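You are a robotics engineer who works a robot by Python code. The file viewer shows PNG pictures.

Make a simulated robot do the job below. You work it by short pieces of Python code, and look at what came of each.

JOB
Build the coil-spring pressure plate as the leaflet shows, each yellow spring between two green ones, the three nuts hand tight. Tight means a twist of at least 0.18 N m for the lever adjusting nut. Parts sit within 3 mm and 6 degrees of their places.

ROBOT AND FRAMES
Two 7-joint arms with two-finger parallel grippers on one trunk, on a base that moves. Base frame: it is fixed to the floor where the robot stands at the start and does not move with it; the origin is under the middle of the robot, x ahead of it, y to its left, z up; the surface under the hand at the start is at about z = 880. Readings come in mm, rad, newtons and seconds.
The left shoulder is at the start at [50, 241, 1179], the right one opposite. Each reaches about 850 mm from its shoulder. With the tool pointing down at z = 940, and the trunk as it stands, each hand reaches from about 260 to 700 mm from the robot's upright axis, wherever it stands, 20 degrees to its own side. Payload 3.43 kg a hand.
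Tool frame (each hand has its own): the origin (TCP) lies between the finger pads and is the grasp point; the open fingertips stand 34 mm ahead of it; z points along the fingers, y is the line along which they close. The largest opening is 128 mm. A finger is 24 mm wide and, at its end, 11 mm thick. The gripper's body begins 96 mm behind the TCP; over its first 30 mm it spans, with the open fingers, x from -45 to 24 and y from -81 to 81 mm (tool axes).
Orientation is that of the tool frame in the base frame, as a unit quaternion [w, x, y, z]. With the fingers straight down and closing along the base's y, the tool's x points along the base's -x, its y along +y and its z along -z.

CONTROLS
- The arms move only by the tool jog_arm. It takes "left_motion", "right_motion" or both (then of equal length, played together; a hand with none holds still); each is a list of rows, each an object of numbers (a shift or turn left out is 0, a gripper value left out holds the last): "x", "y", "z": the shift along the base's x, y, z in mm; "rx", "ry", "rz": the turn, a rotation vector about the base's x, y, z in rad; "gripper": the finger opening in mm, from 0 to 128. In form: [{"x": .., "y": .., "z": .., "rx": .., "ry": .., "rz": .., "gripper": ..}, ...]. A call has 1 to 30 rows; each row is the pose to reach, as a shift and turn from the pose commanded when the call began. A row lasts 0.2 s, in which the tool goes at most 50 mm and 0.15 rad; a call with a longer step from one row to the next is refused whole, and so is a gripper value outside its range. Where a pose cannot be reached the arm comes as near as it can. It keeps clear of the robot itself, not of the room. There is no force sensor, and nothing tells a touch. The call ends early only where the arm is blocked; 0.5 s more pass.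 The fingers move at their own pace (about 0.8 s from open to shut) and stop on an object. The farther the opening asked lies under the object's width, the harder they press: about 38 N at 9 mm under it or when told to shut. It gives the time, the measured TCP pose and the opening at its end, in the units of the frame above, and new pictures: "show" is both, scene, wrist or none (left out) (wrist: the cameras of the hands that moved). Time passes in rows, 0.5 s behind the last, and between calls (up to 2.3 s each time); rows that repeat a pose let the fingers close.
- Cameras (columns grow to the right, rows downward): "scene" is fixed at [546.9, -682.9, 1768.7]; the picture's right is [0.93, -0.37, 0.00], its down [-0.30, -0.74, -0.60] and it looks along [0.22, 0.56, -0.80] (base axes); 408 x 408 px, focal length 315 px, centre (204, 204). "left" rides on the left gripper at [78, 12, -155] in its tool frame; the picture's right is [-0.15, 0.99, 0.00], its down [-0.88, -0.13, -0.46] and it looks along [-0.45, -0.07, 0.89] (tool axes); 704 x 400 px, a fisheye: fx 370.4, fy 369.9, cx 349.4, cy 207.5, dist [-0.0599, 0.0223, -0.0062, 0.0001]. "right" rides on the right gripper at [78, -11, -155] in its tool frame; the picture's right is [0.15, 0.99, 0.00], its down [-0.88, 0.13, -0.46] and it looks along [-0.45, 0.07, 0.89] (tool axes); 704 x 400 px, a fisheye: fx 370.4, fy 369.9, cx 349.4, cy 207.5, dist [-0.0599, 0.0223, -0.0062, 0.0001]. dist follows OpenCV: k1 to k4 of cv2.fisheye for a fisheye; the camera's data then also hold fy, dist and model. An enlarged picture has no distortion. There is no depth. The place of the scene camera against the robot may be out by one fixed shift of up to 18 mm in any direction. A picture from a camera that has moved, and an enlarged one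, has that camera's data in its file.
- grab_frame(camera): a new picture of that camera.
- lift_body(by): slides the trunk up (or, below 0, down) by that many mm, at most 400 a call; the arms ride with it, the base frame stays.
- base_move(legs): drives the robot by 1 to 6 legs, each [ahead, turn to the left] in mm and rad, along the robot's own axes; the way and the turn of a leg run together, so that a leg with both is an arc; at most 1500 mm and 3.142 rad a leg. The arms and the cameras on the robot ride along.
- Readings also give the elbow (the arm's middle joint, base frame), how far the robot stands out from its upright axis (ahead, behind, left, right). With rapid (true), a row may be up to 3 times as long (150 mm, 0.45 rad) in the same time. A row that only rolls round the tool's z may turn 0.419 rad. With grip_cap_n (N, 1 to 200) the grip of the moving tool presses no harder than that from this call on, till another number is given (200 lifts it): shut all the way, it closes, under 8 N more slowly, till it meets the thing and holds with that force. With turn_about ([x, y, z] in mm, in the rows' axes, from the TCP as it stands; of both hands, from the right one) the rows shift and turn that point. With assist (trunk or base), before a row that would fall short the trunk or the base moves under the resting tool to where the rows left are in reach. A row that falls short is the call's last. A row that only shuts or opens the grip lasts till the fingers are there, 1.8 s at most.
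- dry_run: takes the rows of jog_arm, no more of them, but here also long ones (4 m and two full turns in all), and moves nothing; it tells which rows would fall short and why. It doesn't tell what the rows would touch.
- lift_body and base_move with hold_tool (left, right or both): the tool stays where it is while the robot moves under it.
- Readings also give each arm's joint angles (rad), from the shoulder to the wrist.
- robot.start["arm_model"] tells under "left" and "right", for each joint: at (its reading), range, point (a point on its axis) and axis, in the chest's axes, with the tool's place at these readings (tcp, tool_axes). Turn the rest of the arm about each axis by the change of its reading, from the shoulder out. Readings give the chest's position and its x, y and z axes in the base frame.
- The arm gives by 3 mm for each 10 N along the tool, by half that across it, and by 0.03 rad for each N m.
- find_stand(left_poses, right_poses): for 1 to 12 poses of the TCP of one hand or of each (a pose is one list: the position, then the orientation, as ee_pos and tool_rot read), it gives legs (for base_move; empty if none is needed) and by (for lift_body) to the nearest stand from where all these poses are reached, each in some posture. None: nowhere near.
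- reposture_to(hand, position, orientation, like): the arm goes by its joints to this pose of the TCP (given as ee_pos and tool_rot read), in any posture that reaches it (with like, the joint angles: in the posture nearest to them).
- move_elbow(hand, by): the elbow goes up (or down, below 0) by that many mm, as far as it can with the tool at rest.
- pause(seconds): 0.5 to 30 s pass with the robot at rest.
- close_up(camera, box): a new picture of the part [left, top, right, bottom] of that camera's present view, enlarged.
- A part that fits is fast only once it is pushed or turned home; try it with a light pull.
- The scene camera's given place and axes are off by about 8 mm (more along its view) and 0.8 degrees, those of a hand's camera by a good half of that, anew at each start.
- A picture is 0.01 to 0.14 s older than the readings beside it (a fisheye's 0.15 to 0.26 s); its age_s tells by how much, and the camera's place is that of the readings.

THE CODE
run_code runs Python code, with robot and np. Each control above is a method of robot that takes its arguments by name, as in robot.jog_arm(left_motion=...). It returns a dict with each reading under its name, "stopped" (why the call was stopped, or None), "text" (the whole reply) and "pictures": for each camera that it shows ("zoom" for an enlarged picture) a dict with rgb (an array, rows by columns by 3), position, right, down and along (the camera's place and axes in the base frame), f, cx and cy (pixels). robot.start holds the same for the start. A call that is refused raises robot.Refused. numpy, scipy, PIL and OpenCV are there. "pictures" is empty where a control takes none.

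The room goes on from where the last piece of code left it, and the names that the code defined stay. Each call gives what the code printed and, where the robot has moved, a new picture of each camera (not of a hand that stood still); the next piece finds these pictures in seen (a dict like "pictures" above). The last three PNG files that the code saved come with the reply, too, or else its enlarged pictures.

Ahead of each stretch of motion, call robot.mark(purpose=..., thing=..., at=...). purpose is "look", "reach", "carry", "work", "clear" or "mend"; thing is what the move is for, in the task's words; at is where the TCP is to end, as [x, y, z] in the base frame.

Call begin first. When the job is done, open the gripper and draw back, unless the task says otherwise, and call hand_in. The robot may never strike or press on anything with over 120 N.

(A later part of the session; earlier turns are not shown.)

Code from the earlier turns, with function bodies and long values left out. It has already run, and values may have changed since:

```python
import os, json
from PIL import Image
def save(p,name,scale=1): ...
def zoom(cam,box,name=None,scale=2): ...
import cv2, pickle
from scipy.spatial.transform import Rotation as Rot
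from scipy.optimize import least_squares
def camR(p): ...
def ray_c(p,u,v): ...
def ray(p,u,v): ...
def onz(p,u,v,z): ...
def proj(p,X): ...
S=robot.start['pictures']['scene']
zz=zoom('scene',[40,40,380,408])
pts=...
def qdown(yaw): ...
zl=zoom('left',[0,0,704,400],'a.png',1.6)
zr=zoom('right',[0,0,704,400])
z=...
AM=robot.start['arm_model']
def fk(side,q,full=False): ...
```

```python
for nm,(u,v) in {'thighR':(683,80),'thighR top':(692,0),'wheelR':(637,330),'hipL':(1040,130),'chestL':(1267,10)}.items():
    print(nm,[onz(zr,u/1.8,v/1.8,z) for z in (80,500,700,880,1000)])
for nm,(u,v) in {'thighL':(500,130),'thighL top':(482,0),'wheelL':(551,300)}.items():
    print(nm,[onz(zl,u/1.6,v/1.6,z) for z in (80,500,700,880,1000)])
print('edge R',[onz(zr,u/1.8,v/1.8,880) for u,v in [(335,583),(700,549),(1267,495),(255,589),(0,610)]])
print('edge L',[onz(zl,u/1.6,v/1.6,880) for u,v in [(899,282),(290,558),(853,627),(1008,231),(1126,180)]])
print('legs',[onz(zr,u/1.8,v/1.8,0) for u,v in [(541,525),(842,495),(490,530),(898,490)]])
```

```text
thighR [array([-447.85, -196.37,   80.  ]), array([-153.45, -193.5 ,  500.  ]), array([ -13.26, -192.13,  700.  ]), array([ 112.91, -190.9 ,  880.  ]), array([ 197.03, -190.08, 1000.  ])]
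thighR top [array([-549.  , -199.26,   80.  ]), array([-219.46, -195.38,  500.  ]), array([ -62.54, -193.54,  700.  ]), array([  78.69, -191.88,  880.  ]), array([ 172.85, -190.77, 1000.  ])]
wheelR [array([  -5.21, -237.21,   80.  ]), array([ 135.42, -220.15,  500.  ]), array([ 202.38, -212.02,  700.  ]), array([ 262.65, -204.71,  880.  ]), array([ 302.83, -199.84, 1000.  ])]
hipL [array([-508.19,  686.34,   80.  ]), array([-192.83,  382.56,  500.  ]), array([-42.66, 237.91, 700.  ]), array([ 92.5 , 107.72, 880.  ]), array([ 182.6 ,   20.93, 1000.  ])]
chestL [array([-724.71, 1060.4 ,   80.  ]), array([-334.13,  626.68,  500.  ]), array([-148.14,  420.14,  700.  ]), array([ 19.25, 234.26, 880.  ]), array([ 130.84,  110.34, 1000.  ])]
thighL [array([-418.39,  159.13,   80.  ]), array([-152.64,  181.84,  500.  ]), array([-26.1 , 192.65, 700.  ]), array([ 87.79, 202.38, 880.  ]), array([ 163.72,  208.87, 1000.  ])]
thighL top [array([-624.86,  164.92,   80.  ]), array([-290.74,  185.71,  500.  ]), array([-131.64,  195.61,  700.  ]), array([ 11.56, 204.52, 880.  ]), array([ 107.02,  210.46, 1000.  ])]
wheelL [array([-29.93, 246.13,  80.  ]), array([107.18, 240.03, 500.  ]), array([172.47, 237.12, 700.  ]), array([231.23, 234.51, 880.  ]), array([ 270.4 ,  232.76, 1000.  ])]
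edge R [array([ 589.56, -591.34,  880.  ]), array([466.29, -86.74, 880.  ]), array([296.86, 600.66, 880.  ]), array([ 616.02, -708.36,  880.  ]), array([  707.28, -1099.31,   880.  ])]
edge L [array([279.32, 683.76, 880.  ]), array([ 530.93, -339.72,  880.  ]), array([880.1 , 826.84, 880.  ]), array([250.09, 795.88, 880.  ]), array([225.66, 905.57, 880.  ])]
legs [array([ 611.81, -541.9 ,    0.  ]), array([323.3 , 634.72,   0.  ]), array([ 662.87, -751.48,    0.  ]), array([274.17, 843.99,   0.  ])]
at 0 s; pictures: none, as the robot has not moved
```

```python
TH=0.241
EU=np.array([np.cos(TH),np.sin(TH),0]); EV=np.array([-np.sin(TH),np.cos(TH),0]); EZ=np.array([0,0,1.])
def uv(P): P=np.array(P,float); return np.array([P[:2]@EU[:2],P[:2]@EV[:2]])
def xy(u,v,z=0): return u*EU+v*EV+z*EZ
R0=np.diag([-1.,1,-1])
def Rz(a): return Rot.from_euler('z',a).as_matrix()
def Rdown(yaw): return Rz(yaw)@R0
LIM=np.array(AM['left']['range'])
def ik(side,P,R,q0,elb=None,iters=200):
    q=np.array(q0,float)
    for it in range(iters):
        p,r,pts,ax=fk(side,q,True)
        e=np.r_[(P-p)/300,Rot.from_matrix(R@r.T).as_rotvec()]
        if np.linalg.norm(e)<1e-4: break
        J=np.r_[np.cross(ax,p-pts).T/300,ax.T]
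        w=np.ones(7)
        for k in range(3):
            Jw=J*w
            dq=w*(Jw.T@np.linalg.solve(Jw@Jw.T+1e-4*np.eye(6),e*min(1,0.2/np.linalg.norm(e))))
            bad=((q+dq<LIM[:,0])|(q+dq>LIM[:,1]))&(w>0)
            if not bad.any(): break
            w[bad]=0
        q=np.clip(q+dq,LIM[:,0],LIM[:,1])
    return q,np.linalg.norm(e)
q0=np.array(AM['left']['at'])
for x,y in [(450,450),(350,530),(300,530),(250,450),(150,600),(50,600),(-50,600),(100,800),(200,780),(330,310),(-150,570),(-180,480)]:
    q,e=ik('left',np.array([x,y,930-1179.]),Rdown(np.arctan2(y-241,x-50)-0.0-1.0),q0)
    print(x,y,q,round(e,4),fk('left',q,True)[2][3])
z=zoom('scene',[232,112,258,142],'a.png',1.5)
z=zoom('scene',[174,92,196,118],'b.png',1.5)
z=zoom('scene',[172,118,196,146],'c.png',1.5)
```

```text
450 450 [ 1.64  1.27 -1.69  1.89 -1.7   1.54 -2.85] 0.2845 [161.84 530.91   5.88]
350 530 [ 0.65  1.64 -0.75  2.01 -1.69  1.48 -2.82] 0.2473 [ 56.01 551.31  16.25]
300 530 [ 2.    1.77 -1.97  2.05 -1.7   1.66 -2.88] 0.1715 [ 14.15 548.72 -24.8 ]
250 450 [ 1.94  1.94 -1.9   2.29 -1.66  1.67 -2.97] 0.0 [-36.53 536.75 -40.38]
150 600 [ 1.05  2.26 -1.44  2.07 -1.48  1.17 -2.97] 0.1067 [-106.67  492.7    93.18]
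50 600 [-0.41  2.52 -1.55  2.02 -2.42 -0.63 -1.6 ] 0.0 [145.24 437.38 221.21]
-50 600 [ 1.62  2.42 -1.55  1.83 -1.59  1.86 -2.81] 0.3564 [-170.36  459.87  -10.47]
100 800 [ 1.58  2.18 -1.81  1.52 -1.54  1.32 -2.97] 0.5353 [-110.59  506.98   -6.96]
200 780 [ 0.9   1.85 -0.96  1.39 -1.51  1.52 -2.97] 0.5003 [  3.16 543.9   51.48]
330 310 [ 1.79  1.35 -1.86  2.29 -1.58  1.48 -2.96] 0.0 [137.09 539.02  13.73]
-150 570 [-0.47  2.11 -2.16  1.91 -1.94 -1.03 -1.88] 0.0 [105.48 515.09 135.59]
-180 480 [ 2.97  1.36 -2.57  2.48 -0.77  1.89 -0.73] 1.4058 [ 79.73 541.96  71.61]
at 0 s; pictures: a.png, b.png, c.png
```

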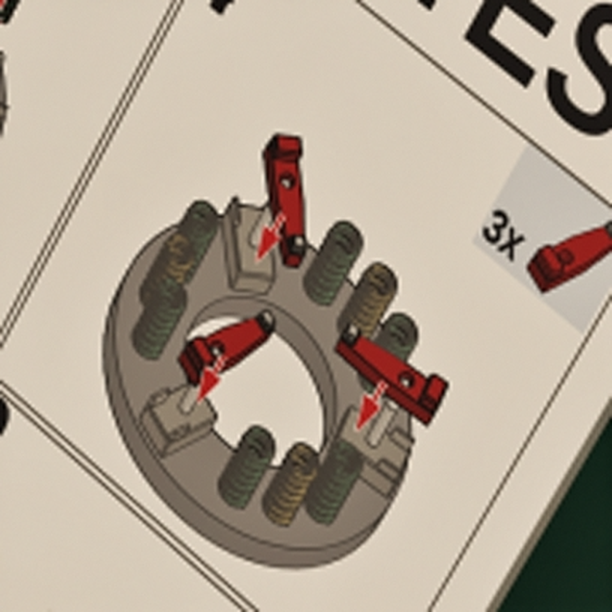

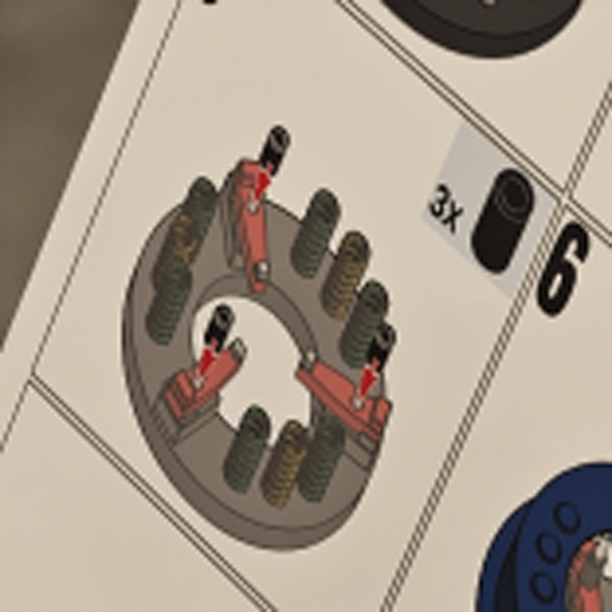

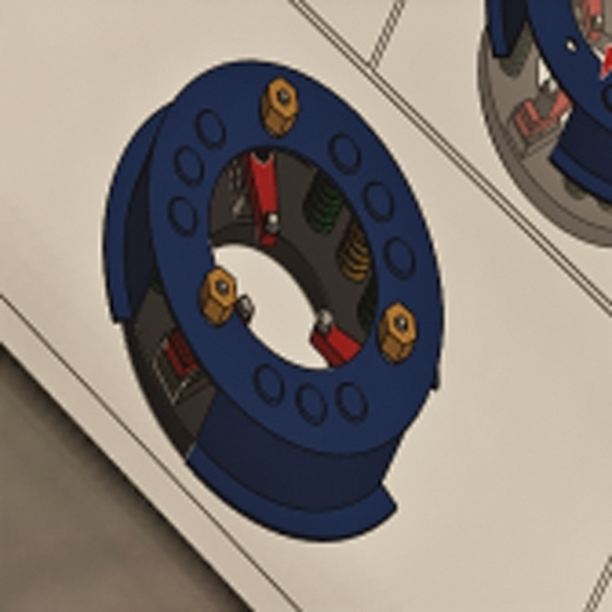

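```python
p,r,pts,ax=fk('left',np.zeros(7),True); print(p,r,pts,ax,sep='\n')
AXL=np.round(ax); 
def rv(a,t): return Rot.from_rotvec(np.array(a,float)*t).as_matrix()
SH=np.array([50,241.2,0])
def aik(P,R,sw):
    """left arm, chest frame; sw: 0 elbow outward(level), + up"""
    W=P-236*R[:,2]-SH; d=np.linalg.norm(W)
    l1=np.hypot(310,20); l2=np.hypot(300,20)
    c=(d*d-l1*l1-l2*l2)/(2*l1*l2)
    if abs(c)>1: return None
    q4=np.arccos(c)+np.arctan(20/310)+np.arctan(20/300)
    e0=np.array([20,0,-310.]); w0=e0+rv(AXL[3],q4)@np.array([-20,0,-300.])
    n=W/d; a=np.cross(EZ,n); a/=np.linalg.norm(a); b=np.cross(n,a)
    h=(l1*l1-l2*l2+d*d)/(2*d); rr=np.sqrt(l1*l1-h*h)
    E=n*h+rr*(a*np.cos(sw)+b*np.sin(sw))
    def fr(w,e):
        x=w/np.linalg.norm(w); y=e-x*(e@x); y/=np.linalg.norm(y); return np.c_[x,y,np.cross(x,y)]
    R3=fr(W,E)@fr(w0,e0).T
    a1,a2,a3=Rot.from_matrix(R3).as_euler('YXZ')
    out=[]
    for (b1,b2,b3) in [(a1,a2,a3),(a1+np.pi,np.pi-a2,a3+np.pi)]:
        wr=lambda t:(t+np.pi)%(2*np.pi)-np.pi
        R4=R3@rv(AXL[3],q4); Rw=R4.T@R@R0.T
        c1,c2,c3=Rot.from_matrix(Rw).as_euler('ZYZ')
        for (d1,d2,d3) in [(c1,c2,c3),(c1+np.pi,-c2,c3+np.pi)]:
            q=np.array([wr(b1*AXL[0,1]),wr(b2*AXL[1,0]),wr(b3*AXL[2,2]),q4,wr(d1*AXL[4,2]),d2*AXL[5,1],wr(d3*AXL[6,2])])
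            if q[5]>0: out.append(q)
    return out,E+SH
def margin(q,n=7): return np.min(np.minimum(q-LIM[:,0],LIM[:,1]-q)[:n])
print(aik(np.array([460.3,215.5,14.8]),R0,0.68))
for x,y in [(450,450),(350,530),(250,450),(150,600),(50,600),(-50,600),(100,800),(200,780),(330,310),(-150,570),(-180,480)]:
    print(x,y)
    for sw in (-0.5,0,0.5,1.0):
        o=aik(np.array([x,y,930-1179.]),Rdown(np.pi/2),sw)
        if o: 
            b=max(o[0],key=lambda q:margin(q,6)); print('   ',sw,b,round(margin(b,6),2),o[1])
```

```text
[  50.2   241.14 -846.  ]
[[-1.  0.  0.]
 [ 0.  1.  0.]
 [-0.  0. -1.]]
[[  50.    176.7     0.  ]
 [  50.    241.1     0.  ]
 [  49.99  241.13  -93.06]
 [  70.06  241.13 -310.04]
 [  50.13  241.2  -406.01]
 [  50.16  241.18 -610.  ]
 [  50.18  241.17 -665.  ]]
[[ 0. -1.  0.]
 [ 1.  0.  0.]
 [-0.  0.  1.]
 [-0. -1. -0.]
 [-0.  0.  1.]
 [-0. -1.  0.]
 [-0. -0.  1.]]
([array([ 2.59,  0.5 , -2.33,  1.46, -0.73,  1.59, -2.52]), array([-0.55,  2.64,  0.81,  1.46, -0.73,  1.59, -2.52])], array([208.17, 377.95, 229.74]))
450 450
    -0.5 [ 0.74  1.06 -0.46  1.61 -1.95  1.91 -1.3 ] 0.1 [ 169.78  507.72 -105.45]
    0 [ 1.5   1.27 -1.53  1.61 -1.59  1.55 -1.23] 0.46 [160.63 531.4   -6.69]
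    0.5 [-0.82  2.06  0.5   1.61 -1.24  1.19 -1.29] 0.33 [174.83 510.35  92.06]
    1.0 [-0.67  2.4   0.02  1.61 -0.77  0.88 -1.51] 0.16 [208.89 449.74 166.63]
350 530
    -0.5 [-0.02  1.17  0.34  1.77 -1.92  1.94 -1.51] 0.07 [  66.76  529.73 -113.88]
    0 [ 1.88  1.64 -1.9   1.77 -1.6   1.55 -1.43] 0.46 [ 50.19 551.77  -6.73]
    0.5 [-0.03  1.92 -0.33  1.77 -1.27  1.16 -1.49] 0.64 [ 71.58 534.37 100.43]
    1.0 [-0.3   2.28 -0.42  1.77 -0.83  0.82 -1.72] 0.29 [125.71 481.79 181.34]
250 450
    -0.5 [-0.55  1.02  0.82  2.29 -1.82  2.01 -1.27] -0.0 [ -17.25  512.35 -135.84]
    0 [ 1.63  1.92 -1.67  2.29 -1.61  1.55 -1.2 ] 0.23 [-37.03 539.32  -6.97]
    0.5 [ 0.55  2.07 -0.89  2.29 -1.41  1.09 -1.23] 0.23 [ -9.23 520.72 121.89]
    1.0 [ 0.03  2.4  -0.69  2.29 -1.09  0.66 -1.42] 0.17 [ 59.33 461.11 219.21]
150 600
    -0.5 [-0.92  0.82  1.34  1.96 -1.89  1.97 -1.94] 0.04 [-103.63  481.64 -122.83]
    0 [ 1.6   2.26 -1.62  1.96 -1.6   1.55 -1.87] 0.31 [-131.1   493.5    -6.79]
    0.5 [ 0.96  2.28 -1.42  1.96 -1.32  1.13 -1.91] 0.29 [-101.46  489.44  109.26]
    1.0 [ 0.38  2.37 -1.28  1.96 -0.91  0.76 -2.14] 0.19 [-21.95 470.46 196.89]
50 600
    -0.5 [-1.05  0.57  1.53  2.02 -1.88  1.97 -2.18] 0.03 [-167.02  424.8  -125.29]
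    0 [ 1.59  2.56 -1.61  2.02 -1.6   1.55 -2.11] 0.01 [-197.29  429.09   -6.81]
    0.5 [ 1.09  2.54 -1.61  2.02 -1.33  1.13 -2.15] 0.03 [-167.02  433.38  111.67]
    1.0 [ 0.58  2.53 -1.59  2.02 -0.93  0.74 -2.38] 0.04 [-83.61 436.62 201.14]
-50 600
    -0.5 [-1.12  0.35  1.68  1.96 -1.89  1.97 -2.48] 0.04 [-205.85  367.51 -122.83]
    0 [ 1.59  2.8  -1.61  1.96 -1.6   1.55 -2.41] -0.24 [-235.49  363.46   -6.79]
    0.5 [ 1.16  2.76 -1.74  1.96 -1.32  1.13 -2.46] -0.19 [-208.02  375.32  109.26]
    1.0 [ 0.72  2.67 -1.85  1.96 -0.91  0.76 -2.69] -0.1 [-130.16  400.19  196.89]
100 800
    -0.5 [ 2.22  1.97 -1.73  0.95 -2.03  1.77 -2.62] 0.23 [-30.57 534.15 -64.72]
    0 [ 1.63  1.95 -1.63  0.95 -1.58  1.55 -2.57] 0.46 [-45.23 536.81  -6.63]
    0.5 [ 1.01  1.95 -1.51  0.95 -1.13  1.33 -2.62] 0.62 [-30.33 536.83  51.46]
    1.0 [ 0.42  1.97 -1.41  0.95 -0.63  1.15 -2.77] 0.59 [ 10.47 534.2   95.33]
200 780
    -0.5 [-0.55  1.29  1.01  0.96 -2.03  1.78 -2.44] 0.23 [ 21.94 543.52 -65.67]
    0 [ 1.67  1.77 -1.68  0.96 -1.58  1.55 -2.38] 0.46 [  7.78 548.89  -6.63]
    0.5 [ 0.63  1.82 -1.11  0.96 -1.13  1.32 -2.43] 0.68 [ 22.68 546.17  52.42]
    1.0 [-0.01  1.94 -0.94  0.96 -0.64  1.14 -2.59] 0.62 [ 62.98 536.02  97.01]
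330 310
    -0.5 [ 0.46  1.05 -0.33  2.29 -1.82  2.01 -0.7 ] -0.0 [ 138.22  506.22 -135.95]
    0 [ 1.48  1.35 -1.52  2.29 -1.61  1.55 -0.63] 0.22 [136.   539.62  -6.98]
    0.5 [-0.56  2.08  0.35  2.29 -1.41  1.09 -0.66] 0.22 [149.51 509.   121.99]
    1.0 [-0.44  2.52  0.03  2.29 -1.09  0.65 -0.85] 0.05 [175.45 421.85 219.39]
-150 570
    -0.5 [-1.15  0.13  1.8   1.91 -1.9   1.96 -2.78] 0.0 [-230.05  300.85 -120.48]
    0 [-1.55  0.09  1.54  1.91 -1.6   1.55 -2.71] -0.4 [-256.86  289.04   -6.77]
    0.5 [ 1.19  2.99 -1.85  1.91 -1.3   1.14 -2.76] -0.42 [-234.04  307.41  106.94]
    1.0 [ 0.81  2.84 -2.07  1.91 -0.88  0.77 -2.99] -0.27 [-167.16  351.49  192.81]
-180 480
    -0.5 [-1.12 -0.17  1.89  2.13 -1.86  1.99 -2.89] 0.02 [-230.22  207.53 -129.78]
    0 [-1.55 -0.23  1.54  2.13 -1.61  1.55 -2.82] -0.4 [-256.19  189.21   -6.86]
    0.5 [-1.98 -0.15  1.2   2.13 -1.36  1.11 -2.86] -0.83 [-236.91  214.47  116.06]
    1.0 [ 0.79  3.08 -2.21  2.13 -0.99  0.7  -3.07] -0.51 [-177.1   277.13  208.89]
at 0 s; pictures: none, as the robot has not moved
```

```python
def Rq(q): return Rot.from_quat([q[1],q[2],q[3],q[0]]).as_matrix()
L0=robot.start['pictures']['left']
print(open('pics/000_left.json').read())
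Rt=Rq(robot.start['left_tool_rot']); Pt=np.array(robot.start['left_ee_pos'])
print(Rt.T@(L0['position']-Pt)); print(np.array2string(Rt.T@camR(L0),precision=4))
tips=np.array([[12,-64,34],[-12,-64,34],[12,64,34],[-12,64,34.]])
print(proj(L0,tips@Rt.T+Pt))
from PIL import ImageDraw
def draw(z,pts,name,scale=1.5,col=(255,0,0),lines=None,r=3):
    im=Image.fromarray(z['rgb']).resize((int(z['rgb'].shape[1]*scale),int(z['rgb'].shape[0]*scale)),Image.BICUBIC)
    d=ImageDraw.Draw(im)
    for u,v in pts:
        u=(u+.5)*scale-.5; v=(v+.5)*scale-.5
        d.line([u-r,v,u+r,v],fill=col); d.line([u,v-r,u,v+r],fill=col)
    for L in (lines or []):
        d.line([tuple((np.array(p)+.5)*scale-.5) for p in L],fill=(0,255,255))
    im.save(name)
def bright(z,g=0.6):
    z=dict(z); z['rgb']=(255*(z['rgb']/255.)**g).astype(np.uint8); return z
fa=zoom('left',[150,150,270,270]); fb=zoom('left',[440,120,560,240])
draw(bright(fa),proj(fa,tips@Rt.T+Pt),'a.png'); draw(bright(fb),proj(fb,tips@Rt.T+Pt),'b.png')
print(fa['f'],fa['cx'],fa['cy'])
```

```text
{"position": [384.1, 227.7, 1348.3], "right": [0.1449, 0.9894, 0.0012], "down": [0.8812, -0.1296, 0.4546], "along": [0.45, -0.0649, -0.8907], "f": 370.4, "cx": 349.4, "cy": 207.5, "fy": 369.9, "dist": [-0.0599, 0.0223, -0.0062, 0.0001], "model": "fisheye", "age_s": 0.199}
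[  75.3    12.21 -155.38]
[[-0.1449 -0.8812 -0.45  ]
 [ 0.9894 -0.1287 -0.0667]
 [ 0.0008 -0.4549  0.8906]]
[[233.51 171.49]
 [244.03 208.49]
 [459.66 140.19]
 [461.01 179.86]]
1764.5 1089.4 337.6
at 0 s; pictures: a.png, b.png
```

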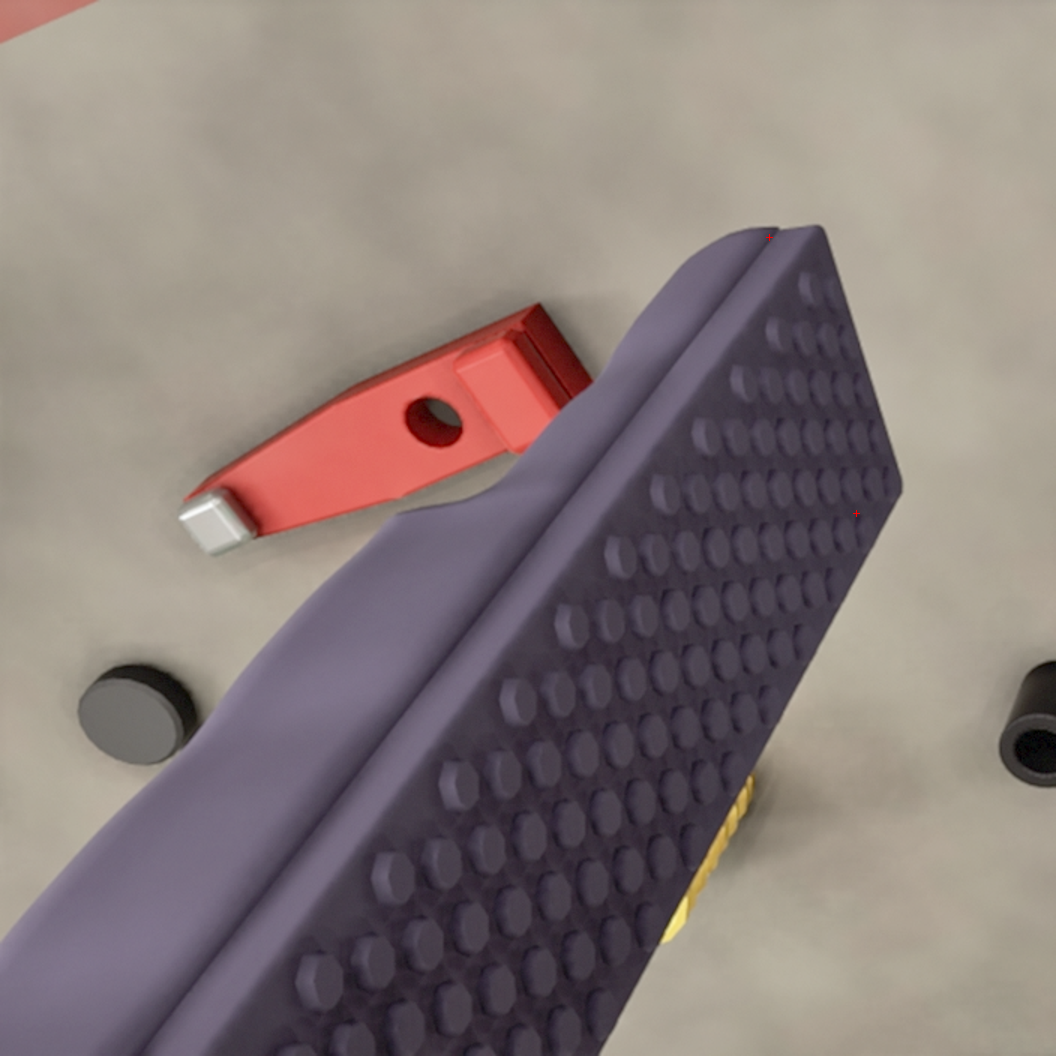

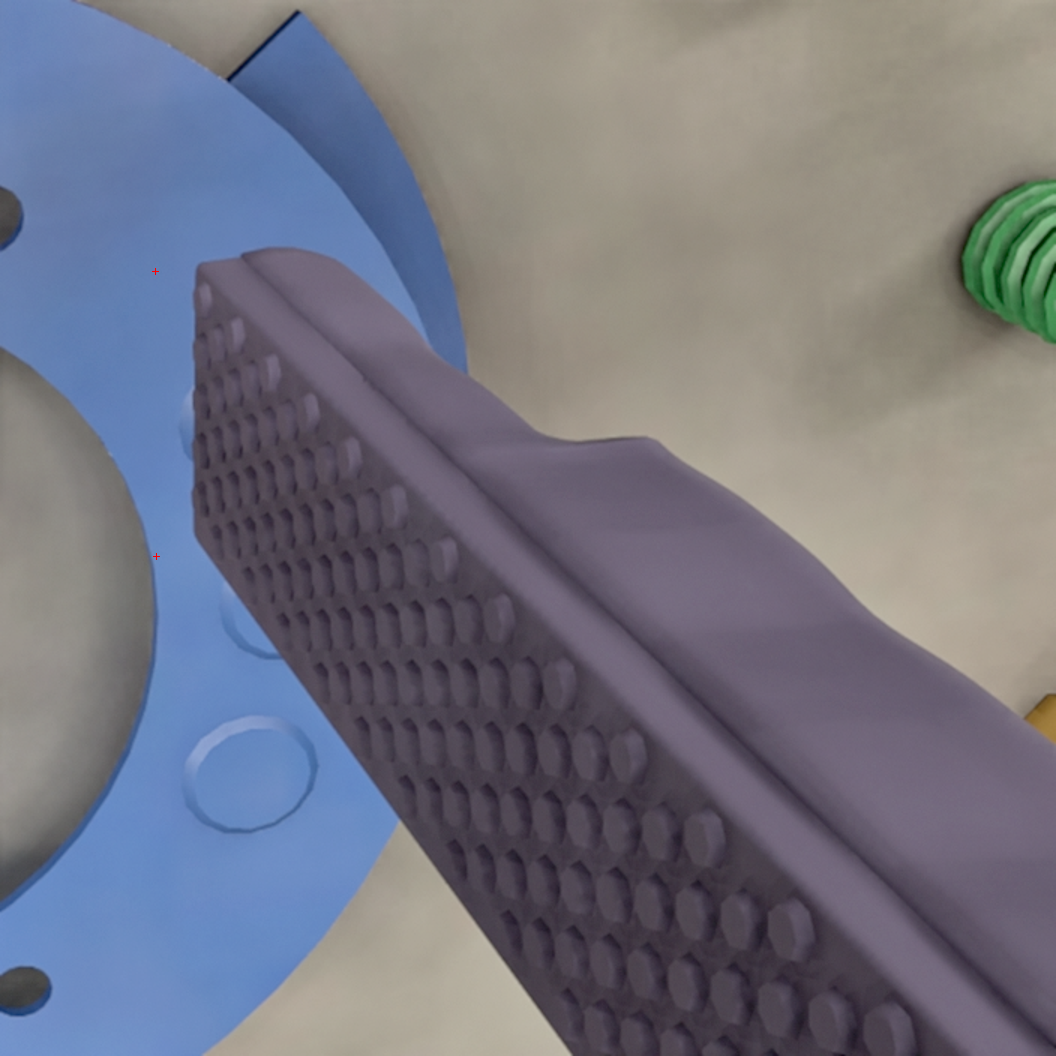

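```python
from scipy import ndimage as ndi
def full(cam): return robot.grab_frame(camera=cam)['pictures'][cam]
def zoom_at(cam,base,X,half,name=None,scale=1.5):
    """zoom of half-size 'half' px round the projection of X; base: the full picture's data"""
    u,v=proj(base,X)[0]; H,W=base['rgb'].shape[:2]
    u=np.clip(u,half,W-half); v=np.clip(v,half,H-half)
    return zoom(cam,[u-half,v-half,u+half,v+half],name,scale)
def samp(img,P): return ndi.map_coordinates(img,[P[...,1],P[...,0]],order=1,mode='nearest')
def gray(z): return z['rgb'].astype(float).mean(2)
def circ(C,r,n=72,a0=0,a1=2*np.pi,R=np.eye(3)):
    a=np.linspace(a0,a1,n,endpoint=False); return np.array(C)+np.c_[r*np.cos(a),r*np.sin(a),0*a]@R.T
def edges(z,img,C,r,w=1.5,pol=-1,n=72,a0=0,a1=2*np.pi,sig=1.0,R=np.eye(3)):
    """edge points along radial lines of a horizontal circle; pol -1: brighter inside"""
    a=np.linspace(a0,a1,n,endpoint=False); rs=np.linspace(r-w,r+w,61)
    X=np.array(C)+np.stack([np.cos(a)[:,None]*rs,np.sin(a)[:,None]*rs,0*a[:,None]*rs],-1)@R.T
    P=proj(z,X.reshape(-1,3)).reshape(n,-1,2)
    I=samp(ndi.gaussian_filter(img,sig),P); g=np.gradient(ndi.gaussian_filter1d(I,2,axis=1),axis=1)
    g=np.abs(g) if pol==0 else g*pol
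    k=g[:,2:-2].argmax(1)+2; s=g[np.arange(n),k]
    H,W=img.shape; Q=P[np.arange(n),k]; ok=(Q[:,0]>1)&(Q[:,0]<W-2)&(Q[:,1]>1)&(Q[:,1]<H-2)&(k>2)&(k<58)
    return X[np.arange(n),k][ok],s[ok],Q[ok]
def fitc(X,s,c0,r0,fixr=False,fs=0.15):
    w=np.sqrt(np.clip(s/np.median(s),0,1))
    f=lambda p:(np.hypot(X[:,0]-p[0],X[:,1]-p[1])-(r0 if fixr else p[2]))*w
    o=least_squares(f,[c0[0],c0[1],r0],loss='cauchy',f_scale=fs)
    return o.x,np.median(np.abs(o.fun))
def findc(z,img,C,r,ws=(2,1,0.7),pol=-1,fixr=False,**kw):
    C=np.array(C,float)
    for w in ws:
        X,s,Q=edges(z,img,C,r,w,pol,**kw)
        p,e=fitc(X,s,C,r,fixr,fs=max(0.1,w*0.15)); C[:2]=p[:2]; r=r if fixr else p[2]
    return C,r,e,Q
zp=zoom('scene',[190,210,290,310])
tops={'p0':(208,215),'p1':(150,285),'p2':(124,372),'p3':(321,635),'p4':(430,649),'p5':(534,622),'p6':(649,339),'p7':(599,258),'p8':(522,197),'s0':(374,90),'s1':(190,449),'s2':(660,419)}
SC={}
for k,(u,v) in tops.items():
    zz_=910 if k[0]=='p' else 965
    X=onz(zp,u/2,v/2,zz_); z=zoom_at('scene',S,X,34)
    C,r,e,Q=findc(z,gray(z),X,4.5 if k[0]=='p' else 3.2,ws=(2,1.5))
    SC[k]=(z,proj(z,C)[0]); print(k,C,round(r,2),round(e,2))
```

```text
p0 [ 770.99 -218.95  910.  ] 5.03 0.06
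p1 [ 738.28 -238.79  910.  ] 5.0 0.07
p2 [ 715.44 -269.37  910.  ] 5.02 0.05
p3 [ 741.13 -389.79  910.  ] 5.0 0.05
p4 [ 774.36 -408.23  910.  ] 5.0 0.05
p5 [ 812.13 -412.78  910.  ] 4.99 0.05
p6 [ 903.32 -330.12  910.  ] 4.99 0.06
p7 [ 902.71 -291.92  910.  ] 5.05 0.06
p8 [ 887.84 -256.83  910.  ] 5.04 0.05
s0 [ 835.6  -221.53  965.  ] 3.51 0.05
s1 [ 714.44 -331.47  965.  ] 3.58 0.05
s2 [ 869.46 -381.54  965.  ] 3.57 0.07
at 0 s; pictures: 041_zoom.png, 042_zoom.png, 043_zoom.png
```

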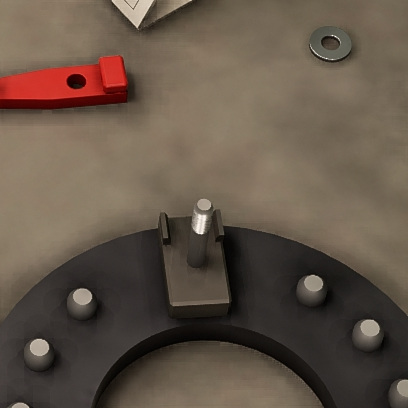

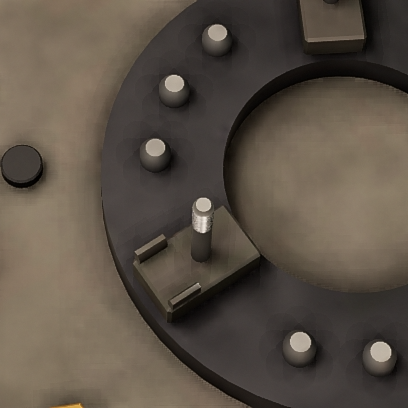

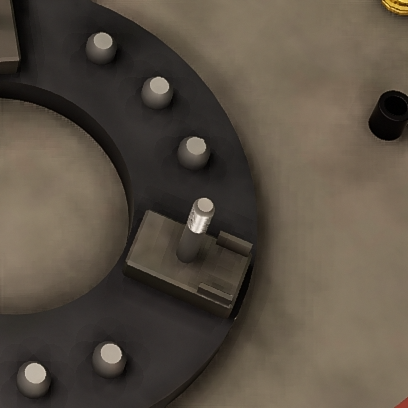

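```python
d15=lambda u,v,s=1.5:((u+.5)/s-.5,(v+.5)/s-.5)
FT=[(fa,d15(822,225),(1,-1)),(fa,d15(903,489),(-1,-1)),(fb,d15(198,263),(1,1)),(fb,d15(194,527),(-1,1))]
def f(p):
    r=[]
    for z,(u,v),(sx,sy) in FT:
        X=np.array([sx*p[3],sy*64,34])-p[:3]
        r+=list(proj(z,Rt@X+Pt)[0]-(u,v))
    return r
o=least_squares(f,[0,0,0,12]); print(o.x,o.fun)
def chan(z,kind):
    a=z['rgb'].astype(float)
    return {'y':(a[...,0]+a[...,1])/2-a[...,2],'g':a[...,1]-(a[...,0]+a[...,2])/2,'r':a[...,0]-(a[...,1]+a[...,2])/2,'b':a[...,2]-(a[...,0]+a[...,1])/2,'k':a.mean(2)}[kind]
def tile(zs,name,pts=None,size=528,cols=None,g=None):
    cols=cols or len(zs); rows=(len(zs)+cols-1)//cols
    im=Image.new('RGB',(size*cols,size*rows))
    for i,z in enumerate(zs):
        a=(bright(z,g) if g else z)['rgb']; s=size/a.shape[1]
        t=Image.fromarray(a).resize((size,size),Image.BICUBIC); d=ImageDraw.Draw(t)
        if pts is not None and pts[i] is not None:
            for u,v in pts[i]:
                u=(u+.5)*s-.5; v=(v+.5)*s-.5; d.ellipse([u-.8,v-.8,u+.8,v+.8],fill=(255,0,255))
        im.paste(t,((i%cols)*size,(i//cols)*size))
    im.save(name)
R0p=robot.start['pictures']['right']
Y1=np.array([478,500,925.])
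zs=[zoom_at('scene',S,Y1,20),zoom_at('left',L0,Y1,40),zoom_at('right',R0p,Y1,30)]
tile(zs,'a.png',[proj(z,circ(Y1,12.5)) for z in zs])
```

```text
[-0.43 -3.65 -1.68 11.31] [ 0.53  0.88 -0.65 -1.68 -0.96 -1.01  1.11  1.83]
at 0 s; pictures: a.png
```

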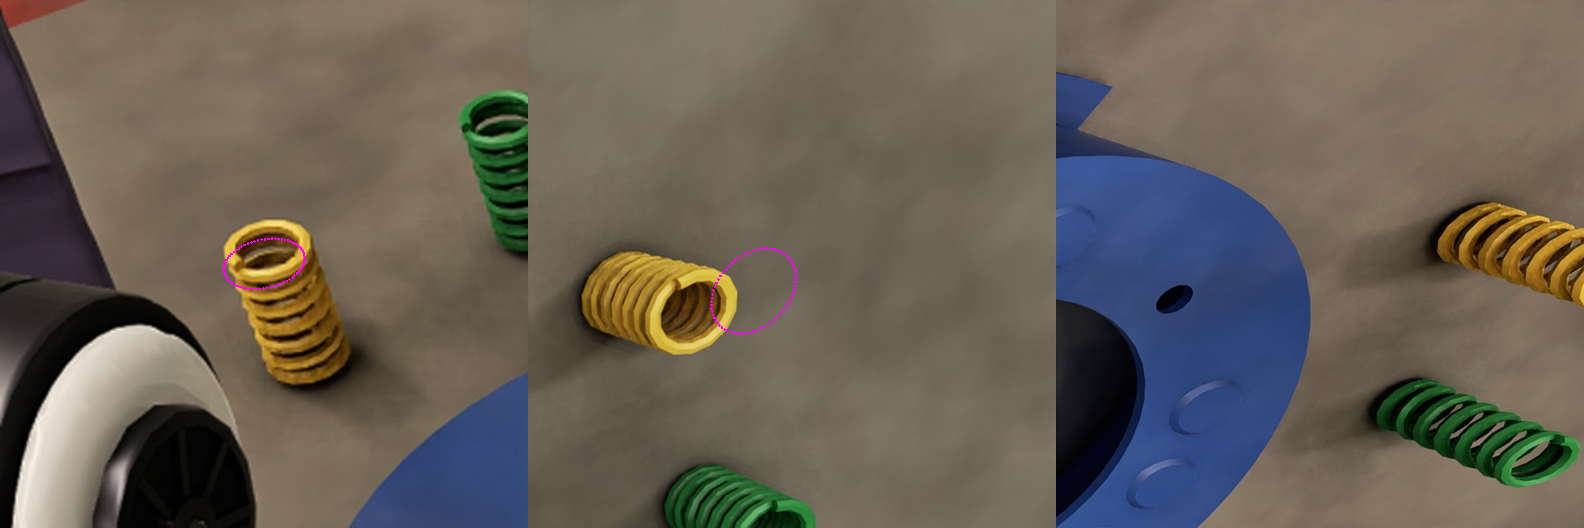

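```python
def zc(cam,base,X,half):
    """zoom centred on X (corrects the box by one retry)"""
    u,v=proj(base,X)[0]; H,W=base['rgb'].shape[:2]
    u=np.clip(u,half,W-half); v=np.clip(v,half,H-half)
    return zoom(cam,[u-half,v-half,u+half,v+half])
def score(z,kind):
    a=ndi.gaussian_filter(z['rgb'].astype(float),(0.8,0.8,0))+4; s=a.sum(2)
    if kind=='g': return (a[...,1]-np.maximum(a[...,0],a[...,2]))/s*3,0.2
    if kind=='y': return (np.minimum(a[...,0],a[...,1]*1.5)-a[...,2])/s*3,0.62
    if kind=='r': return (a[...,0]-a[...,1])/s*3,0.8
    if kind=='b': return (a[...,2]-a[...,0])/s*3,0.25
    if kind=='k': return -s/3,-34
def blob(z,kind,uv0,thr=None,close=3):
    sc,t=score(z,kind); t=t if thr is None else thr
    m=ndi.binary_opening(sc>t,iterations=1); m2=ndi.binary_dilation(m,iterations=close)
    lab,n=ndi.label(m2); best=None
    for i in range(1,n+1):
        yy,xx=np.nonzero((lab==i)&m)
        if len(xx)<150: continue
        d=np.hypot(xx.mean()-uv0[0],yy.mean()-uv0[1])
        if best is None or d<best[0]: best=(d,np.c_[xx,yy])
    if best is None: return None
    return cv2.convexHull(best[1].astype(np.float32))[:,0,:].astype(float)
ANG=np.linspace(0,2*np.pi,24,endpoint=False); DIRS=np.c_[np.cos(ANG),np.sin(ANG)]
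def nrm(z,P): P=np.atleast_2d(P); return np.c_[(P[:,0]-z['cx'])/z['f'],(P[:,1]-z['cy'])/z['f']]
def support(z,H): return (nrm(z,H)@DIRS.T).max(0)+0.5/z['f']
guess={'Y1':(478,484),'G1':(559,530),'G2':(802,430),'G3':(765,33),'Y2':(657,-17),'G4':(674,-76),'G5':(577,-272),'G6':(1023,-175),'Y3':(1067,-280)}
vis={'scene':list(guess),'left':['Y1','G1','G3','G5'],'right':['Y1','G1','Y2','G4','G5']}
base0={'scene':S,'left':L0,'right':R0p}
OB=[]; zs=[];ps=[]
for cam in vis:
    for k in vis[cam]:
        X=np.array([*guess[k],905.]); z=zc(cam,base0[cam],X,20 if cam=='scene' else 40)
        H=blob(z,k[0].lower(),proj(z,X)[0]); OB.append((cam+'0','cyl',k,support(z,H))); zs.append(z); ps.append(np.concatenate([np.linspace(H[i-1],H[i],8) for i in range(len(H))]))
tile(zs,'a.png',ps,size=260,cols=6)
```

```text
at 0 s; pictures: a.png
```

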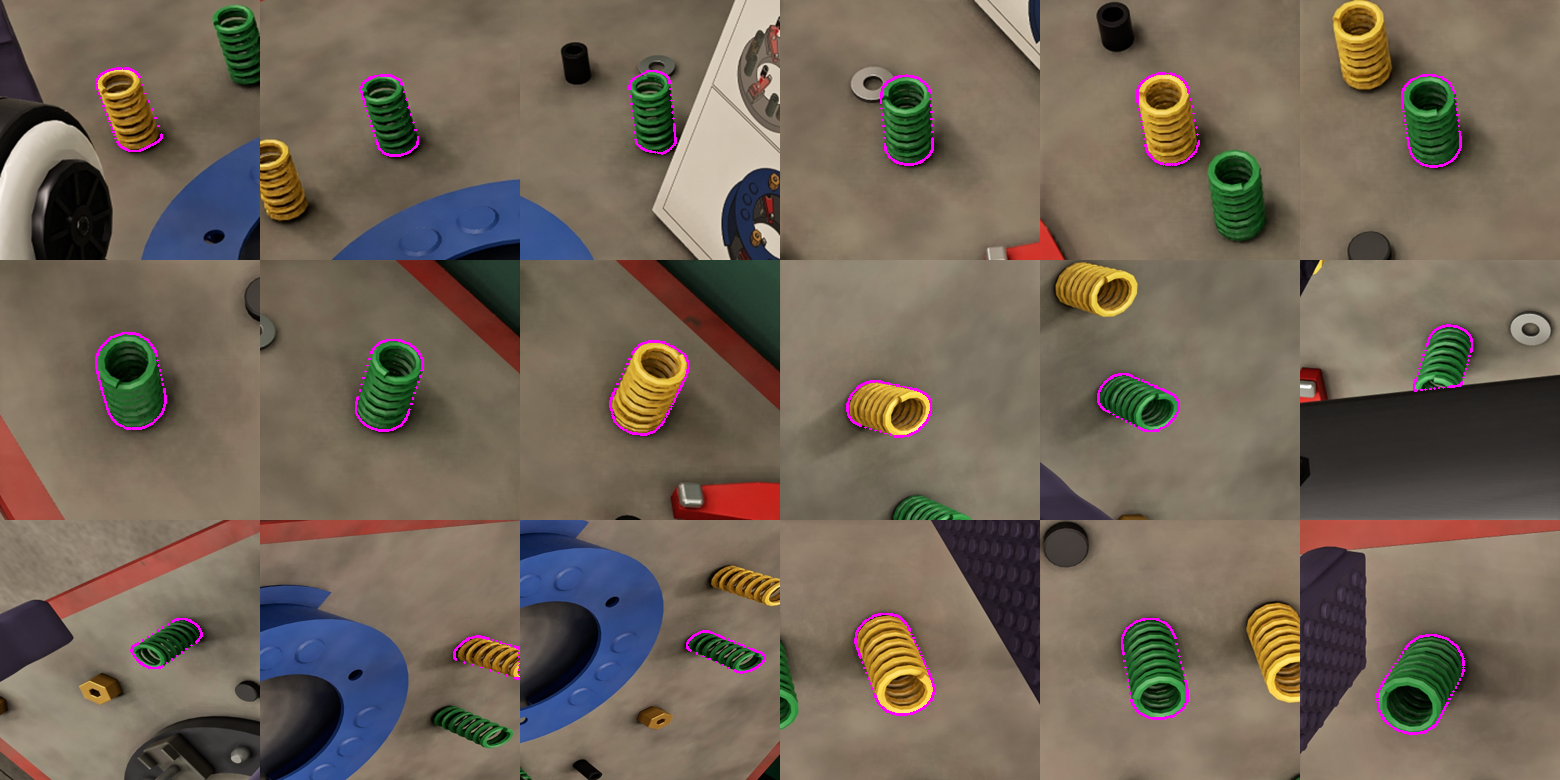

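```python
OB=[o for o in OB if (o[0],o[2]) not in [('left0','G3'),('right0','Y1')]]
zc1=zoom('left',[280,60,600,300]); zs1=zoom('scene',[70,85,180,195]); zs2=zoom('scene',[125,165,235,285])
zr1=zoom('right',[140,150,340,350]); zr2=zoom('right',[340,160,540,360])
init=[]
for k,(u,v) in {'h0':(427,430),'h1':(157,625),'h2':(440,722)}.items(): init.append(('left',k,onz(zc1,u/1.5,v/1.5,945),'b',5.5,1))
for k,(u,v) in {'h0':(216,421),'h1':(433,560),'h2':(517,344)}.items(): init.append(('scene',k,onz(zs1,u/2,v/2,945),'b',5.5,1))
for k,(u,v) in {'h0':(984,638),'h2':(917,726)}.items(): init.append(('right',k,onz(zr,u/1.8,v/1.8,945),'b',5.5,1))
init.append(('left','W2',onz(zc1,57/1.5,842/1.5,882),'k',4.7,1))
init.append(('right','W2',onz(zr2,680/1.5,769/1.5,882),'k',4.7,1))
init.append(('scene','W2',onz(zs2,414/2,65/2,882),'k',4.7,1))
for k,(u,v) in {'p0':(802,797),'p1':(744,713),'p2':(646,646),'p3':(247,671),'p4':(200,746)}.items(): init.append(('right',k,onz(zr1,u/1.5,v/1.5,910),'k',5,-1))
init.append(('right','s1',onz(zr1,349/1.5,761/1.5,968),'k',3.5,-1))
zs=[];ps=[]
for cam,k,X,kind,r,pol in init:
    z=zc(cam,base0[cam],X,20 if cam=='scene' else 40)
    C,r,e,Q=findc(z,chan(z,kind),X,r,ws=(2.5,1.5),pol=pol)
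    print(cam,k,C,round(r,2),round(e,2)); OB.append((cam+'0','pt',k,nrm(z,proj(z,C))[0])); zs.append(z); ps.append(Q)
for k,(z,p) in SC.items(): OB.append(('scene0','pt',k,nrm(z,p)[0]))
tile(zs,'a.png',ps,size=260,cols=6)
```

```text
left h0 [506.1  311.68 945.  ] 5.41 0.13
left h1 [582.31 181.94 945.  ] 5.56 0.11
left h2 [656.37 313.1  945.  ] 5.6 0.07
scene h0 [511.56 314.16 945.  ] 6.08 0.06
scene h1 [592.1  174.52 945.  ] 6.04 0.1
scene h2 [671.71 314.83 945.  ] 6.04 0.08
right h0 [512.82 296.4  945.  ] 5.89 0.04
right h2 [668.69 299.49 945.  ] 5.89 0.06
left W2 [752.71  88.96 882.  ] 5.33 0.05
right W2 [774.36  85.78 882.  ] 5.64 0.04
scene W2 [762.76  93.88 882.  ] 5.58 0.05
right p0 [ 787.5  -226.99  910.  ] 5.1 0.08
right p1 [ 754.67 -247.2   910.  ] 5.05 0.04
right p2 [ 731.83 -278.26  910.  ] 5.04 0.03
right p3 [ 759.87 -400.23  910.  ] 5.07 0.05
right p4 [ 793.81 -418.83  910.  ] 5.45 0.16
right s1 [ 732.62 -343.24  968.  ] 3.62 0.03
at 0 s; pictures: a.png
```

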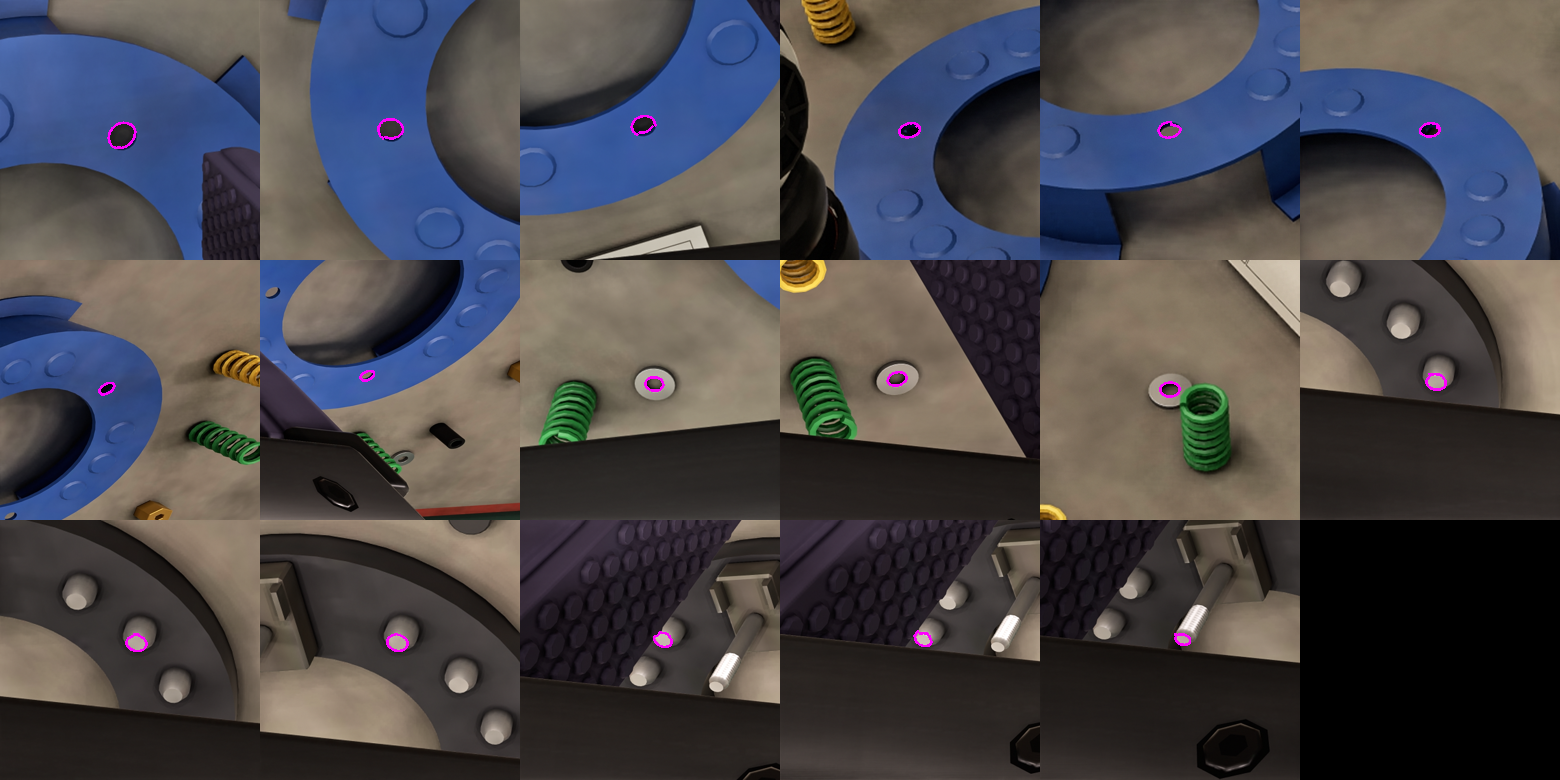

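```python
OB=[o for o in OB if (o[0],o[2]) not in [('right0','p4'),('right0','p3')]]
VW={'scene0':('scene',S),'left0':('left',L0),'right0':('right',R0p)}
def orth(R): U,_,Vt=np.linalg.svd(R); return U@Vt
VW={k:(c,np.array(p['position'],float),orth(camR(p))) for k,(c,p) in VW.items()}
class Par:
    def __init__(s): s.v={}; s.pr={}
    def add(s,k,x,sig=None,mu=None):
        x=np.atleast_1d(np.array(x,float)); s.v[k]=x
        if sig is not None: s.pr[k]=(x.copy() if mu is None else np.array(mu,float),np.broadcast_to(np.array(sig,float),x.shape))
    def solve(s,fun,free=None,**kw):
        ks=free or list(s.v); idx=np.cumsum([0]+[len(s.v[k]) for k in ks])
        def un(x):
            d=dict(s.v); d.update({k:x[idx[i]:idx[i+1]] for i,k in enumerate(ks)}); return d
        def f(x):
            d=un(x); r=fun(d); r=np.sign(r)*np.sqrt(8*np.log1p(r*r/8)+1e-300)
            return np.concatenate([r]+[(d[k]-s.pr[k][0])/s.pr[k][1] for k in ks if k in s.pr])
        o=least_squares(f,np.concatenate([s.v[k] for k in ks]),x_scale='jac',**kw); s.v=un(o.x)
        C=np.linalg.pinv(o.jac.T@o.jac); sd=np.sqrt(np.diag(C)); s.sd={k:sd[idx[i]:idx[i+1]] for i,k in enumerate(ks)}
        return o
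PP=Par()
PP.add('scene',np.zeros(7),[10,10,12,9,9,9,5]); PP.add('left',np.zeros(7),[3,3,3,5,5,5,5]); PP.add('right',np.zeros(7),[3,3,3,5,5,5,5])
PP.add('zt',880,15); PP.add('spring',[13,50]); PP.add('plate',[805,-313,1.26]); PP.add('pm',[100,0.384,30,94.5,88]); PP.add('cover',[590,268,2.62,68]); PP.add('W2',[762,90])
for k in guess: PP.add(k,guess[k])
def plate_pts(d):
    x,y,a=d['plate']; R,da,hp,Rs,hs=d['pm']; zt=d['zt'][0]; o={}
    for g in range(3):
        b=a+g*2*np.pi/3; o['s%d'%g]=np.array([x+Rs*np.cos(b),y+Rs*np.sin(b),zt+hs])
        for j in range(3):
            c=b+np.pi/3+(j-1)*da; o['p%d'%(3*g+j)]=np.array([x+R*np.cos(c),y+R*np.sin(c),zt+hp])
    return o
def pts_of(d):
    o=plate_pts(d); x,y,a,h=d['cover']; Rs=d['pm'][3]; zt=d['zt'][0]
    for g in range(3): b=a+g*2*np.pi/3; o['h%d'%g]=np.array([x+Rs*np.cos(b),y+Rs*np.sin(b),zt+h])
    o['W2']=np.r_[d['W2'],zt+2.5]; return o
def campose(d,vk):
    c,p,R=VW[vk]; e=d[c]; p=p+R@e[:3]; R=R@Rot.from_rotvec(e[3:6]*1e-3).as_matrix()
    return p,R,1+e[6]*1e-3
def pn(cp,X): c=(np.atleast_2d(X)-cp[0])@cp[1]; return c[:,:2]/c[:,2:]*cp[2]
UC=circ([0,0,0],1,48)
def cyl(x,y,z0,r,h): return np.r_[UC*r+[x,y,z0],UC*r+[x,y,z0+h]]
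def res0(d,pr=False):
    P=pts_of(d); cps={k:campose(d,k) for k in VW}; out=[]
    for vk,t,k,m in OB:
        cp=cps[vk]
        if t=='pt': r=(pn(cp,P[k])[0]-m)/0.0005
        else: r=((pn(cp,cyl(*d[k],d['zt'][0],*d['spring']))@DIRS.T).max(0)-m)/0.002
        if pr: print(vk,k,np.round(np.sqrt(np.mean(r**2)),2),end='; ')
        out.append(r)
    return np.concatenate(out)
o=PP.solve(res0); res0(PP.v,True); print()
for k in PP.v: print(k,PP.v[k],PP.sd[k])
```

```text
scene0 Y1 0.3; scene0 G1 0.15; scene0 G2 0.17; scene0 G3 0.06; scene0 Y2 0.24; scene0 G4 0.11; scene0 G5 0.11; scene0 G6 0.07; scene0 Y3 0.19; left0 Y1 0.22; left0 G1 0.18; left0 G5 0.28; right0 G1 0.25; right0 Y2 0.22; right0 G4 0.2; right0 G5 0.23; left0 h0 0.53; left0 h1 0.28; left0 h2 0.45; scene0 h0 0.27; scene0 h1 0.12; scene0 h2 0.23; right0 h0 0.27; right0 h2 0.47; left0 W2 0.68; right0 W2 0.3; scene0 W2 0.37; right0 p0 0.1; right0 p1 0.25; right0 p2 0.23; right0 s1 0.36; scene0 p0 0.18; scene0 p1 0.15; scene0 p2 0.18; scene0 p3 0.08; scene0 p4 0.02; scene0 p5 0.05; scene0 p6 0.07; scene0 p7 0.07; scene0 p8 0.02; scene0 s0 0.06; scene0 s1 0.2; scene0 s2 0.08; 
scene [ 8.14 -2.37  6.32 -6.72 -0.06 -7.8   1.9 ] [4.52 3.5  6.84 2.21 2.65 2.9  3.99]
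left [ -0.78   2.63  -4.81 -10.63  -3.25  -2.27  -7.64] [2.78 2.28 2.4  2.57 2.31 2.83 3.93]
right [ 0.81 -3.09  4.36  3.39  2.07  5.16  2.21] [2.56 2.25 2.35 1.83 1.97 2.8  3.69]
zt [879.94] [4.36]
spring [13.37 44.59] [0.17 0.52]
plate [ 812.17 -318.13    1.27] [4.15 3.57 0.  ]
pm [98.96  0.38 30.01 92.87 88.69] [0.84 0.   0.7  0.77 1.  ]
cover [597.54 268.86   2.63  48.65] [2.9  3.22 0.   0.67]
W2 [766.63  81.84] [3.79 2.6 ]
Y1 [486.   484.35] [2.84 4.83]
G1 [566.38 524.29] [3.14 5.2 ]
G2 [811.3  430.52] [4.41 4.85]
G3 [771.13  31.11] [3.85 2.69]
Y2 [664.75 -18.68] [3.14 2.36]
G4 [683.57 -78.66] [3.26 2.43]
G5 [ 587.56 -274.66] [2.85 3.15]
G6 [1029.04 -176.46] [5.75 3.36]
Y3 [1073.17 -281.25] [6.13 3.85]
at 0 s; pictures: none, as the robot has not moved
```

```python
from scipy.spatial.transform import Slerp
ST={'r':robot.start}
def upd(r): ST['r']=r; return r
def pose(): r=ST['r']; return np.array(r['left_ee_pos'],float),Rq(r['left_tool_rot'])
def yaw_of(R): return np.arctan2(-R[0,1],R[1,1])
CMD={'P':np.array([459.4,215.8,1192.9]),'R':Rdown(0),'g':128.}
def plan(wps,vmax=42,wmax=0.135,acc=14,blend=40,vend=None):
    """wps: list of (P, turn vector from the start or None, grip or None); shifts from the start"""
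    Ps=[np.zeros(3)]+[np.array(w[0],float) for w in wps]; Ws=[np.zeros(3)]; Gs=[CMD['g']]
    for w in wps:
        Ws.append(Ws[-1] if w[1] is None else np.array(w[1],float)); Gs.append(Gs[-1] if w[2] is None else w[2])
    K=np.c_[np.array(Ps),np.array(Ws)*vmax/wmax,Gs]
    ln=lambda d:np.maximum(np.linalg.norm(d[...,:3],axis=-1),np.linalg.norm(d[...,3:6],axis=-1))
    pts=[K[0]]
    for i in range(1,len(K)-1):
        la,lb=ln(K[i]-K[i-1]),ln(K[i+1]-K[i]); b=min(blend,la*.45,lb*.45)
        A=K[i]+(K[i-1]-K[i])*b/la; B=K[i]+(K[i+1]-K[i])*b/lb
        for t in np.linspace(0,1,9): pts.append((1-t)**2*A+2*t*(1-t)*K[i]+t*t*B)
    pts.append(K[-1]); pts=np.array(pts); s=np.r_[0,np.cumsum(ln(np.diff(pts,axis=0)))]; L=s[-1]
    sg=np.linspace(0,L,400); v=np.minimum(vmax,np.minimum(np.sqrt(2*acc*sg+(acc*.5)**2),np.sqrt(2*acc*.7*(L-sg)+(acc*.3)**2)))
    T=np.r_[0,np.cumsum(np.diff(sg)/v[1:])]; n=max(1,int(np.ceil(T[-1])))
    ss=np.interp(np.arange(1,n+1)*T[-1]/n,T,sg)
    A=np.array([np.interp(ss,s,pts[:,j]) for j in range(7)]).T; A[:,3:6]*=wmax/vmax
    rows=[dict(zip(['x','y','z','rx','ry','rz'],map(float,a[:6]))) for a in A]
    if any(w[2] is not None for w in wps):
        for r_,a in zip(rows,A): r_['gripper']=float(np.clip(a[6],0,128))
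    return rows
def brief(r):
    print('t',r['clock'],'P',r['left_ee_pos'],'q',r['left_tool_rot'],'w',r['left_width'],'j',r['left_joint angles'],'elb',r['left_elbow'],'chest',r['chest position'],'stop',r['stopped'])
def run(rows,show='none',**kw):
    r=upd(robot.jog_arm(left_motion=rows,show=show,**kw)); l=rows[-1]
    CMD['P']=CMD['P']+[l.get(k,0) for k in 'xyz']; CMD['R']=Rot.from_rotvec([l.get(k,0) for k in ('rx','ry','rz')]).as_matrix()@CMD['R']
    for x in rows: CMD['g']=x.get('gripper',CMD['g'])
    brief(r)
    if r['stopped'] or 'short' in r['text']: print(r['text'])
    return r
Yh=np.array([486,484,1000.])
rows=plan([(Yh-CMD['P']+[0,0,50],[0,0,1.2],60),(Yh-CMD['P'],None,None)])
print(len(rows)); d=robot.dry_run(left_motion=rows); print(d['text'])
robot.mark(purpose='reach',thing='yellow spring',at=[486,484,932])
r=run(rows,'wrist'); print(r['text'])
```

```text
13
every row is in reach
t 3.5 P [487.7, 484.4, 1002.1] q [0.002, -0.566, 0.825, -0.001] w 59.8 j [2.033, 1.127, -2.051, 1.339, -1.37, 1.557, -1.775] elb [188.2, 514.8, 1235.9] chest [-0.4, 0.5, 1179.0] stop None
clock: 3.5
left_ee_pos: [487.7, 484.4, 1002.1]
left_tool_rot: [0.002, -0.566, 0.825, -0.001]
left_width: 59.8
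left_joint angles: [2.033, 1.127, -2.051, 1.339, -1.37, 1.557, -1.775]
left_elbow: [188.2, 514.8, 1235.9]
right_ee_pos: [476.4, -175.5, 1133.6]
right_tool_rot: [0.0, 0.0, 1.0, 0.0]
right_width: 127.9
right_joint angles: [1.904, 0.597, -1.442, 1.508, -1.302, 1.895, -2.166]
right_elbow: [300.5, -398.1, 1264.9]
left joints allow a turn about the tool's z of: [1.222, -4.712]
trunk travel left (down, up): [-350.0, 51.0]
robot x, y, heading: [1.5, 2.8, 0.001]
stands out: [557.0, 280.0, 577.0, 465.0]
chest position: [-0.4, 0.5, 1179.0]
chest axes: [[1.0, 0.0, 0.0], [0.0, 1.0, 0.0], [0.0, 0.0, 1.0]]
at 3 s; pictures: scene, left
```

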